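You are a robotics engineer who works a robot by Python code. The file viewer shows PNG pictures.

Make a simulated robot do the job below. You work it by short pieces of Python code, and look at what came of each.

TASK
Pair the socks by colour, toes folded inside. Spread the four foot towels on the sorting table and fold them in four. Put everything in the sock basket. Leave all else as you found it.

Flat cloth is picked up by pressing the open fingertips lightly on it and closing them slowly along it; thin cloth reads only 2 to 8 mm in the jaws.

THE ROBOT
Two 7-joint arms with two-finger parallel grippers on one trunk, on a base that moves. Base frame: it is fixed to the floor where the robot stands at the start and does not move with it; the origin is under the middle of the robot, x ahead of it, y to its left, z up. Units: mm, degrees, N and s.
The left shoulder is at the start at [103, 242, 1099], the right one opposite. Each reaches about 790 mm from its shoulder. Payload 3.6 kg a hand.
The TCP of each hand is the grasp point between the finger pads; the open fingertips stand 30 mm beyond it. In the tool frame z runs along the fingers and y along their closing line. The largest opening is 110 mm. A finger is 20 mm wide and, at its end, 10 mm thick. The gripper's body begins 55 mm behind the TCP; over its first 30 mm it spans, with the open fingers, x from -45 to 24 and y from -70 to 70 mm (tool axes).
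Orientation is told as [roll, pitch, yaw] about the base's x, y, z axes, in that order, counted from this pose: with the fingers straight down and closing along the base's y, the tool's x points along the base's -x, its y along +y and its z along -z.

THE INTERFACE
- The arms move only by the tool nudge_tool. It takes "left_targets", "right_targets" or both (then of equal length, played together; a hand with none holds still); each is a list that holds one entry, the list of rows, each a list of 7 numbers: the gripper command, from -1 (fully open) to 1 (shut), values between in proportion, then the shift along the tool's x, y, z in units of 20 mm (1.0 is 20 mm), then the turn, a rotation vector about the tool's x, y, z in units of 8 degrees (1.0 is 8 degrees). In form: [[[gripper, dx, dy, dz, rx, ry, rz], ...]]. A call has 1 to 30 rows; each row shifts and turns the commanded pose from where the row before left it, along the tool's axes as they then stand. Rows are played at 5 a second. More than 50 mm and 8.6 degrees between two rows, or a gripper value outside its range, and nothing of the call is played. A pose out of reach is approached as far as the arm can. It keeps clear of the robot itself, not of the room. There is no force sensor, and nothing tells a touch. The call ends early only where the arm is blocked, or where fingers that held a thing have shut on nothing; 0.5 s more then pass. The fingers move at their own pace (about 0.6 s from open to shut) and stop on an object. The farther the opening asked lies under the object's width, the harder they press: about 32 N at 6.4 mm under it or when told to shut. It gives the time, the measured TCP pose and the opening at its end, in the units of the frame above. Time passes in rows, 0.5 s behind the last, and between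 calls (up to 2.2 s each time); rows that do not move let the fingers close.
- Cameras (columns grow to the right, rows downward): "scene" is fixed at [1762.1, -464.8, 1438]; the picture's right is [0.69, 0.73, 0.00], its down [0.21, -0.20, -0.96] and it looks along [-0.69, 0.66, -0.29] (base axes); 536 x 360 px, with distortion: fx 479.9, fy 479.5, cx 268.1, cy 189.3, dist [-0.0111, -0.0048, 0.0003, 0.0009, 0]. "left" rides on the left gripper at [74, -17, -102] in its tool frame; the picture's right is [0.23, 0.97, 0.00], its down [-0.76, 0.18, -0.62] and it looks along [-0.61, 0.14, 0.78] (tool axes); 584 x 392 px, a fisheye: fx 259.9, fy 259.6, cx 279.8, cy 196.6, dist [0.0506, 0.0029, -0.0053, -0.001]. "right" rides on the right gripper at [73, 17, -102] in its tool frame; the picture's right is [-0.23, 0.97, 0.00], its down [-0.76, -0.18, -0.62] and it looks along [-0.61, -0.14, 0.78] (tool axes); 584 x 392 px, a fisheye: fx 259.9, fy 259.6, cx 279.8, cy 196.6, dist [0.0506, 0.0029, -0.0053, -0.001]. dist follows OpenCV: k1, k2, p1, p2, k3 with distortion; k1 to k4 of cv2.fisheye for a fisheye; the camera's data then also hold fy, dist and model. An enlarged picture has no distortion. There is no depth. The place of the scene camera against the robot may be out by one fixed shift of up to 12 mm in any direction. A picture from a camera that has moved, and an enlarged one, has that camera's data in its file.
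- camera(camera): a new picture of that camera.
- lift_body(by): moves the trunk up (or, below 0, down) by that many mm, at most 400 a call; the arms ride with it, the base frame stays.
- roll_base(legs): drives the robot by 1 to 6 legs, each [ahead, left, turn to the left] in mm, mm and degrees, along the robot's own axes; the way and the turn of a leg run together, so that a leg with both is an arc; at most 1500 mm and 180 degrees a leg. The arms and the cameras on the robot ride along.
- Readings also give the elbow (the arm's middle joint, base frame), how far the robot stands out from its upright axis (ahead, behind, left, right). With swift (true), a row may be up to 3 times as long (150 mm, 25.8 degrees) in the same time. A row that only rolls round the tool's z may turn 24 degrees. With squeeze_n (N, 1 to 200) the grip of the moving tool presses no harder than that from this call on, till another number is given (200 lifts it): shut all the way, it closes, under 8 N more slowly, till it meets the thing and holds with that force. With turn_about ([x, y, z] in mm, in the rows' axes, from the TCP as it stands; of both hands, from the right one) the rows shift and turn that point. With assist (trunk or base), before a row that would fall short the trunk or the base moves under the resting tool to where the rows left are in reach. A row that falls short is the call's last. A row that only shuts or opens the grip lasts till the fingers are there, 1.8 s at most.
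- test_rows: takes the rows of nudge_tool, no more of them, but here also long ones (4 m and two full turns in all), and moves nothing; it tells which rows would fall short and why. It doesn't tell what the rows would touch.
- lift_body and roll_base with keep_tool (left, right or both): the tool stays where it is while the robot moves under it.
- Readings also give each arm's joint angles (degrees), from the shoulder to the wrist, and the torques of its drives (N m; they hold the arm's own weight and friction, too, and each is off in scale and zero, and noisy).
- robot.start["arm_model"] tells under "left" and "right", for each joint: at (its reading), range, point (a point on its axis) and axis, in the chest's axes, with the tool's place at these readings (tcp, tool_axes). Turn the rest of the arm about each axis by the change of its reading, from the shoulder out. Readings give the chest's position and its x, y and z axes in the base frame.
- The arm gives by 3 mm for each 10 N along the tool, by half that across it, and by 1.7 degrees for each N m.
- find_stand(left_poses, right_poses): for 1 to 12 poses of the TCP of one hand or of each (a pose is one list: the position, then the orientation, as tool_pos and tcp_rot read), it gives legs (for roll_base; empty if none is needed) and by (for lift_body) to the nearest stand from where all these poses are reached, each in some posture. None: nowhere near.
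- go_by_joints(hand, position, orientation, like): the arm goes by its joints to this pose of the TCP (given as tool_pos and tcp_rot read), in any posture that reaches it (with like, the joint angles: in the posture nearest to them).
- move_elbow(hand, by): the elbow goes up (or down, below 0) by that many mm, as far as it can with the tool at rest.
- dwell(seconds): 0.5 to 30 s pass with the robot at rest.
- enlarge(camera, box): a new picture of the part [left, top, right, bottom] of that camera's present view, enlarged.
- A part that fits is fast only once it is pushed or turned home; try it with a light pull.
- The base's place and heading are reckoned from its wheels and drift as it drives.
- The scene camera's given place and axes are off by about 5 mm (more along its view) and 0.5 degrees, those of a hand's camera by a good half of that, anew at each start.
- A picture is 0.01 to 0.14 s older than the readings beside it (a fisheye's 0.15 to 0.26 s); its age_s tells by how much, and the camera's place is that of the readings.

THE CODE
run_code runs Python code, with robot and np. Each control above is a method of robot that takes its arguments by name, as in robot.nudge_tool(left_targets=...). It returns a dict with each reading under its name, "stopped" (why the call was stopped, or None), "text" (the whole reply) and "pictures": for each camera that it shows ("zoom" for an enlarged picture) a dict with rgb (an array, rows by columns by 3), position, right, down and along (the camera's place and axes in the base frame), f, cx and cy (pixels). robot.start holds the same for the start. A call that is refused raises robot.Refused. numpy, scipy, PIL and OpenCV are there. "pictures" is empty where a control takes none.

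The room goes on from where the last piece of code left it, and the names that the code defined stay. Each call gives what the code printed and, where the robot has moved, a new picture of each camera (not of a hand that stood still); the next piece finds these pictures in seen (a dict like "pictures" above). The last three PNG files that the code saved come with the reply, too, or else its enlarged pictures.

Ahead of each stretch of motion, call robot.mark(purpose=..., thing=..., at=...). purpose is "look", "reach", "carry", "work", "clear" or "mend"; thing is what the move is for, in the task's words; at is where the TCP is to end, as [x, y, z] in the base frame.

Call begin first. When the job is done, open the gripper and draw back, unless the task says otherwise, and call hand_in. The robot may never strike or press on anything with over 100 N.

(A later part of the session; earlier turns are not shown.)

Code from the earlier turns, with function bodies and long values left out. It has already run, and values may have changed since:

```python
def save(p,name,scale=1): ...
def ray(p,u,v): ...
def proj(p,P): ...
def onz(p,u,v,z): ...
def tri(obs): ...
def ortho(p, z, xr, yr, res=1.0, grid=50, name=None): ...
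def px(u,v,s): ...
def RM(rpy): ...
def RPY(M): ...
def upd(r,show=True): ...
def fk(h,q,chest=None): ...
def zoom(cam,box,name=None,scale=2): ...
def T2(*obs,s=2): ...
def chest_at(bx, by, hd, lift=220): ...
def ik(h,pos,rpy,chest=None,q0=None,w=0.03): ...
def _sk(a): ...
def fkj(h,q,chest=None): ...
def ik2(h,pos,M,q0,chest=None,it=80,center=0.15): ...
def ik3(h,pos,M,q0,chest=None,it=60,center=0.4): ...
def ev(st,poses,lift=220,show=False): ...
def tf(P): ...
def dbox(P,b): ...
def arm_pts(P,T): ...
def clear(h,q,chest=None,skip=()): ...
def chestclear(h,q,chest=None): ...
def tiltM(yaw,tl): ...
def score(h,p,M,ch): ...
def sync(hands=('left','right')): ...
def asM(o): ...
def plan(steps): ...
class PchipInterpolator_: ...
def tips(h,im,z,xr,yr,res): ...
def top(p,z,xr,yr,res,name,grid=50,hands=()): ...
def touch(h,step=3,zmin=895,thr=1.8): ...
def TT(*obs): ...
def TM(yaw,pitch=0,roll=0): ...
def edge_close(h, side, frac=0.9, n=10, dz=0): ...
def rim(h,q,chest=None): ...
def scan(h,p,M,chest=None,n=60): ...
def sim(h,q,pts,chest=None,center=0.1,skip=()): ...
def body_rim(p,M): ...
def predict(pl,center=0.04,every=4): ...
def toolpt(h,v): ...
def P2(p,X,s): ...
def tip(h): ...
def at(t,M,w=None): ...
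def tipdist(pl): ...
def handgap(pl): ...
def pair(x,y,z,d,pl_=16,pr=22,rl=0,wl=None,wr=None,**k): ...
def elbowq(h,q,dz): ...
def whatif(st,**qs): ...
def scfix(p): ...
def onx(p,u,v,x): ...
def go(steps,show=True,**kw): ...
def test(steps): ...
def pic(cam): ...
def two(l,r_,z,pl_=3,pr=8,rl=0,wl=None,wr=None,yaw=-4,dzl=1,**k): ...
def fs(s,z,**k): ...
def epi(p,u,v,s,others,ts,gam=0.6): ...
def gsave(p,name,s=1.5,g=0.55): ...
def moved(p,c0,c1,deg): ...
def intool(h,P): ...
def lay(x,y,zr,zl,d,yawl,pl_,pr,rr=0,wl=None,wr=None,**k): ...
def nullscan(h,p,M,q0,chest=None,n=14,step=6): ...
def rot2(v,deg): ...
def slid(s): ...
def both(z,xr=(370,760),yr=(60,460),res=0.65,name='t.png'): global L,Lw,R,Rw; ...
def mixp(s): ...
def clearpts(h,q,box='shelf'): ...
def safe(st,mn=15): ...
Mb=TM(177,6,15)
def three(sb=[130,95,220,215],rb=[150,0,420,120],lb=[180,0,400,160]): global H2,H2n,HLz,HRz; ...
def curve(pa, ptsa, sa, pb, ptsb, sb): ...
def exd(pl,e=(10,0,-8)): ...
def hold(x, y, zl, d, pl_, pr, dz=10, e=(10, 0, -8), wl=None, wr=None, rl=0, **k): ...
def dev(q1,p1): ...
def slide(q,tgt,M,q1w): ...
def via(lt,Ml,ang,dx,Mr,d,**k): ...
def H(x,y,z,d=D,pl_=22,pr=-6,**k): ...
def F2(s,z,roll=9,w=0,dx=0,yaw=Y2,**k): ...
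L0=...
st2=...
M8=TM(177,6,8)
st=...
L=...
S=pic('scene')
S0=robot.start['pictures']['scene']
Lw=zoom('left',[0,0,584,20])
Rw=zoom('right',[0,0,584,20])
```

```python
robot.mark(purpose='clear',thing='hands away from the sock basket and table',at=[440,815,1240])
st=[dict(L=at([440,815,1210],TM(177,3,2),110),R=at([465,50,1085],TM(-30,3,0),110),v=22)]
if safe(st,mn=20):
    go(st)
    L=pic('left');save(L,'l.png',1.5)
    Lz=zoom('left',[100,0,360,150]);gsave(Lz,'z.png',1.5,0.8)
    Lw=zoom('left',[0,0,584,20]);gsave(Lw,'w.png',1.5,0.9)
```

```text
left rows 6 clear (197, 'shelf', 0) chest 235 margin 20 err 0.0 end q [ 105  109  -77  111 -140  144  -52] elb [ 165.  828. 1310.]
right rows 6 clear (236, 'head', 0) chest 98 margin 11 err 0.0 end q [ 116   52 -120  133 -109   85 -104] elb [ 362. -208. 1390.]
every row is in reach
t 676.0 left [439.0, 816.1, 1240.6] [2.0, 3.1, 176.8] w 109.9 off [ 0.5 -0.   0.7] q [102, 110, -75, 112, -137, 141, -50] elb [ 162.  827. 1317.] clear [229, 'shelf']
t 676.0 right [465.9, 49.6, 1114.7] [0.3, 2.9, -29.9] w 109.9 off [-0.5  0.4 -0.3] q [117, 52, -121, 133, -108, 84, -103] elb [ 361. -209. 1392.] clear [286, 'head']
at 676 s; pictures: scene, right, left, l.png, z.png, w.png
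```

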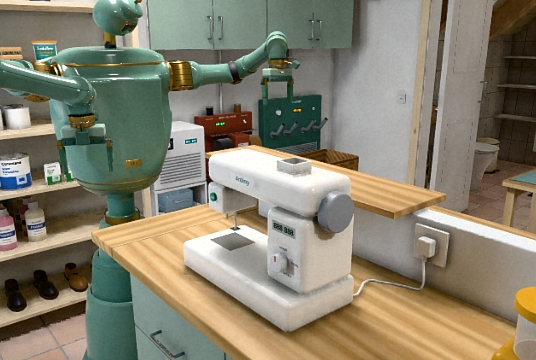

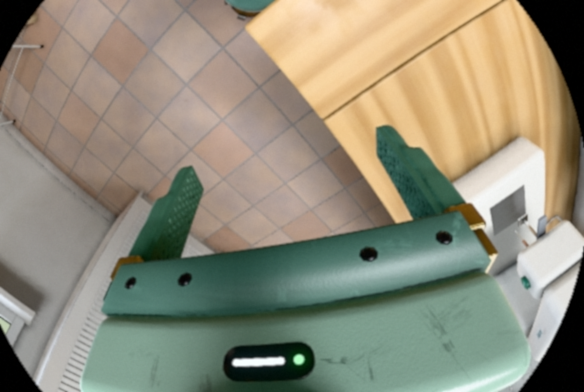

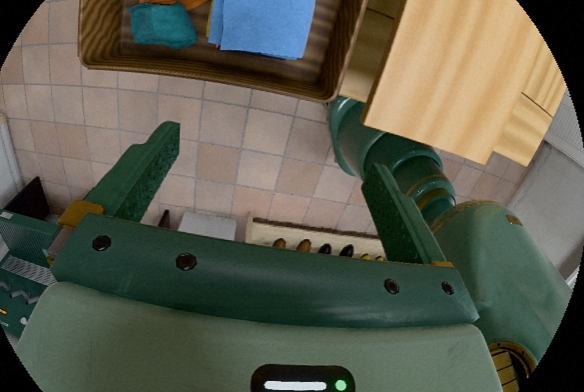

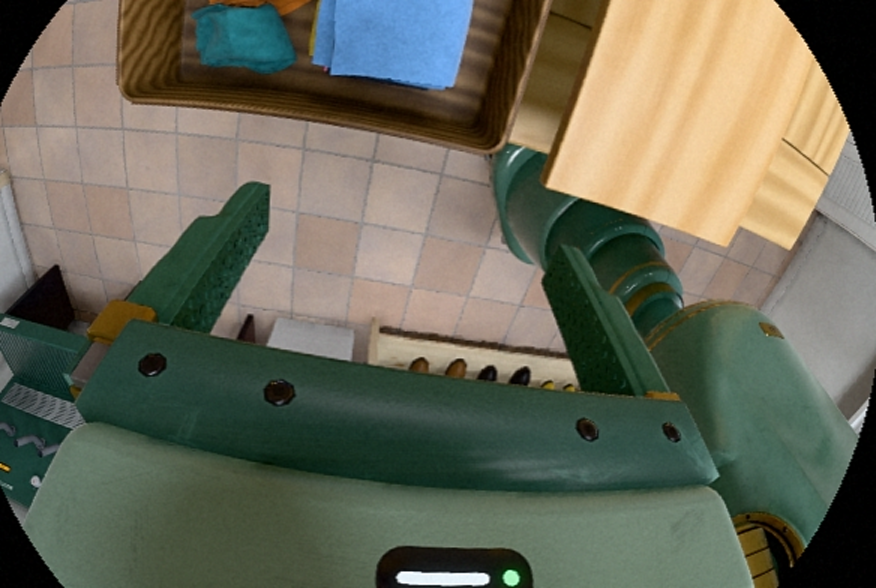

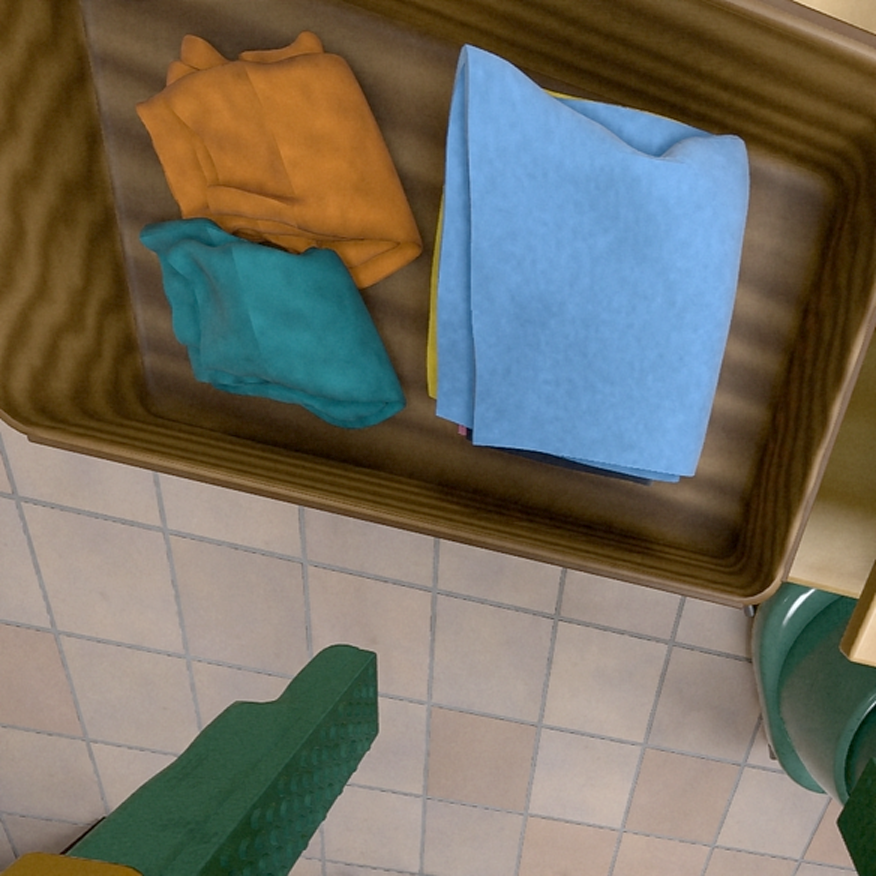

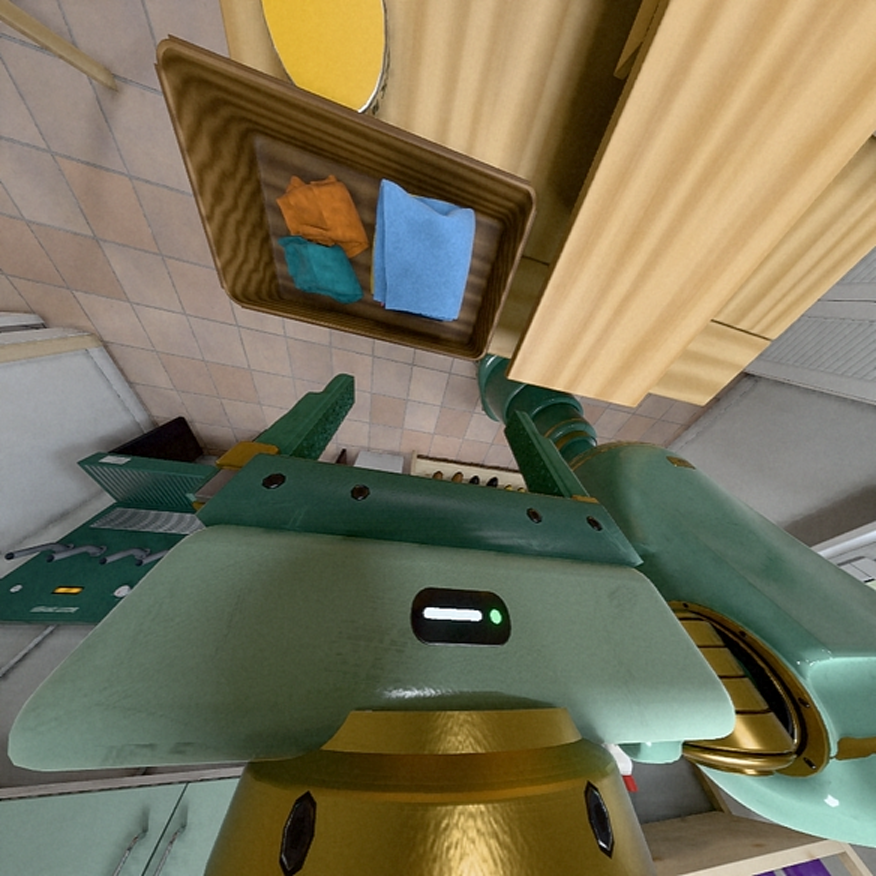

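Request:
hand_in()

```text
Handed in.
```

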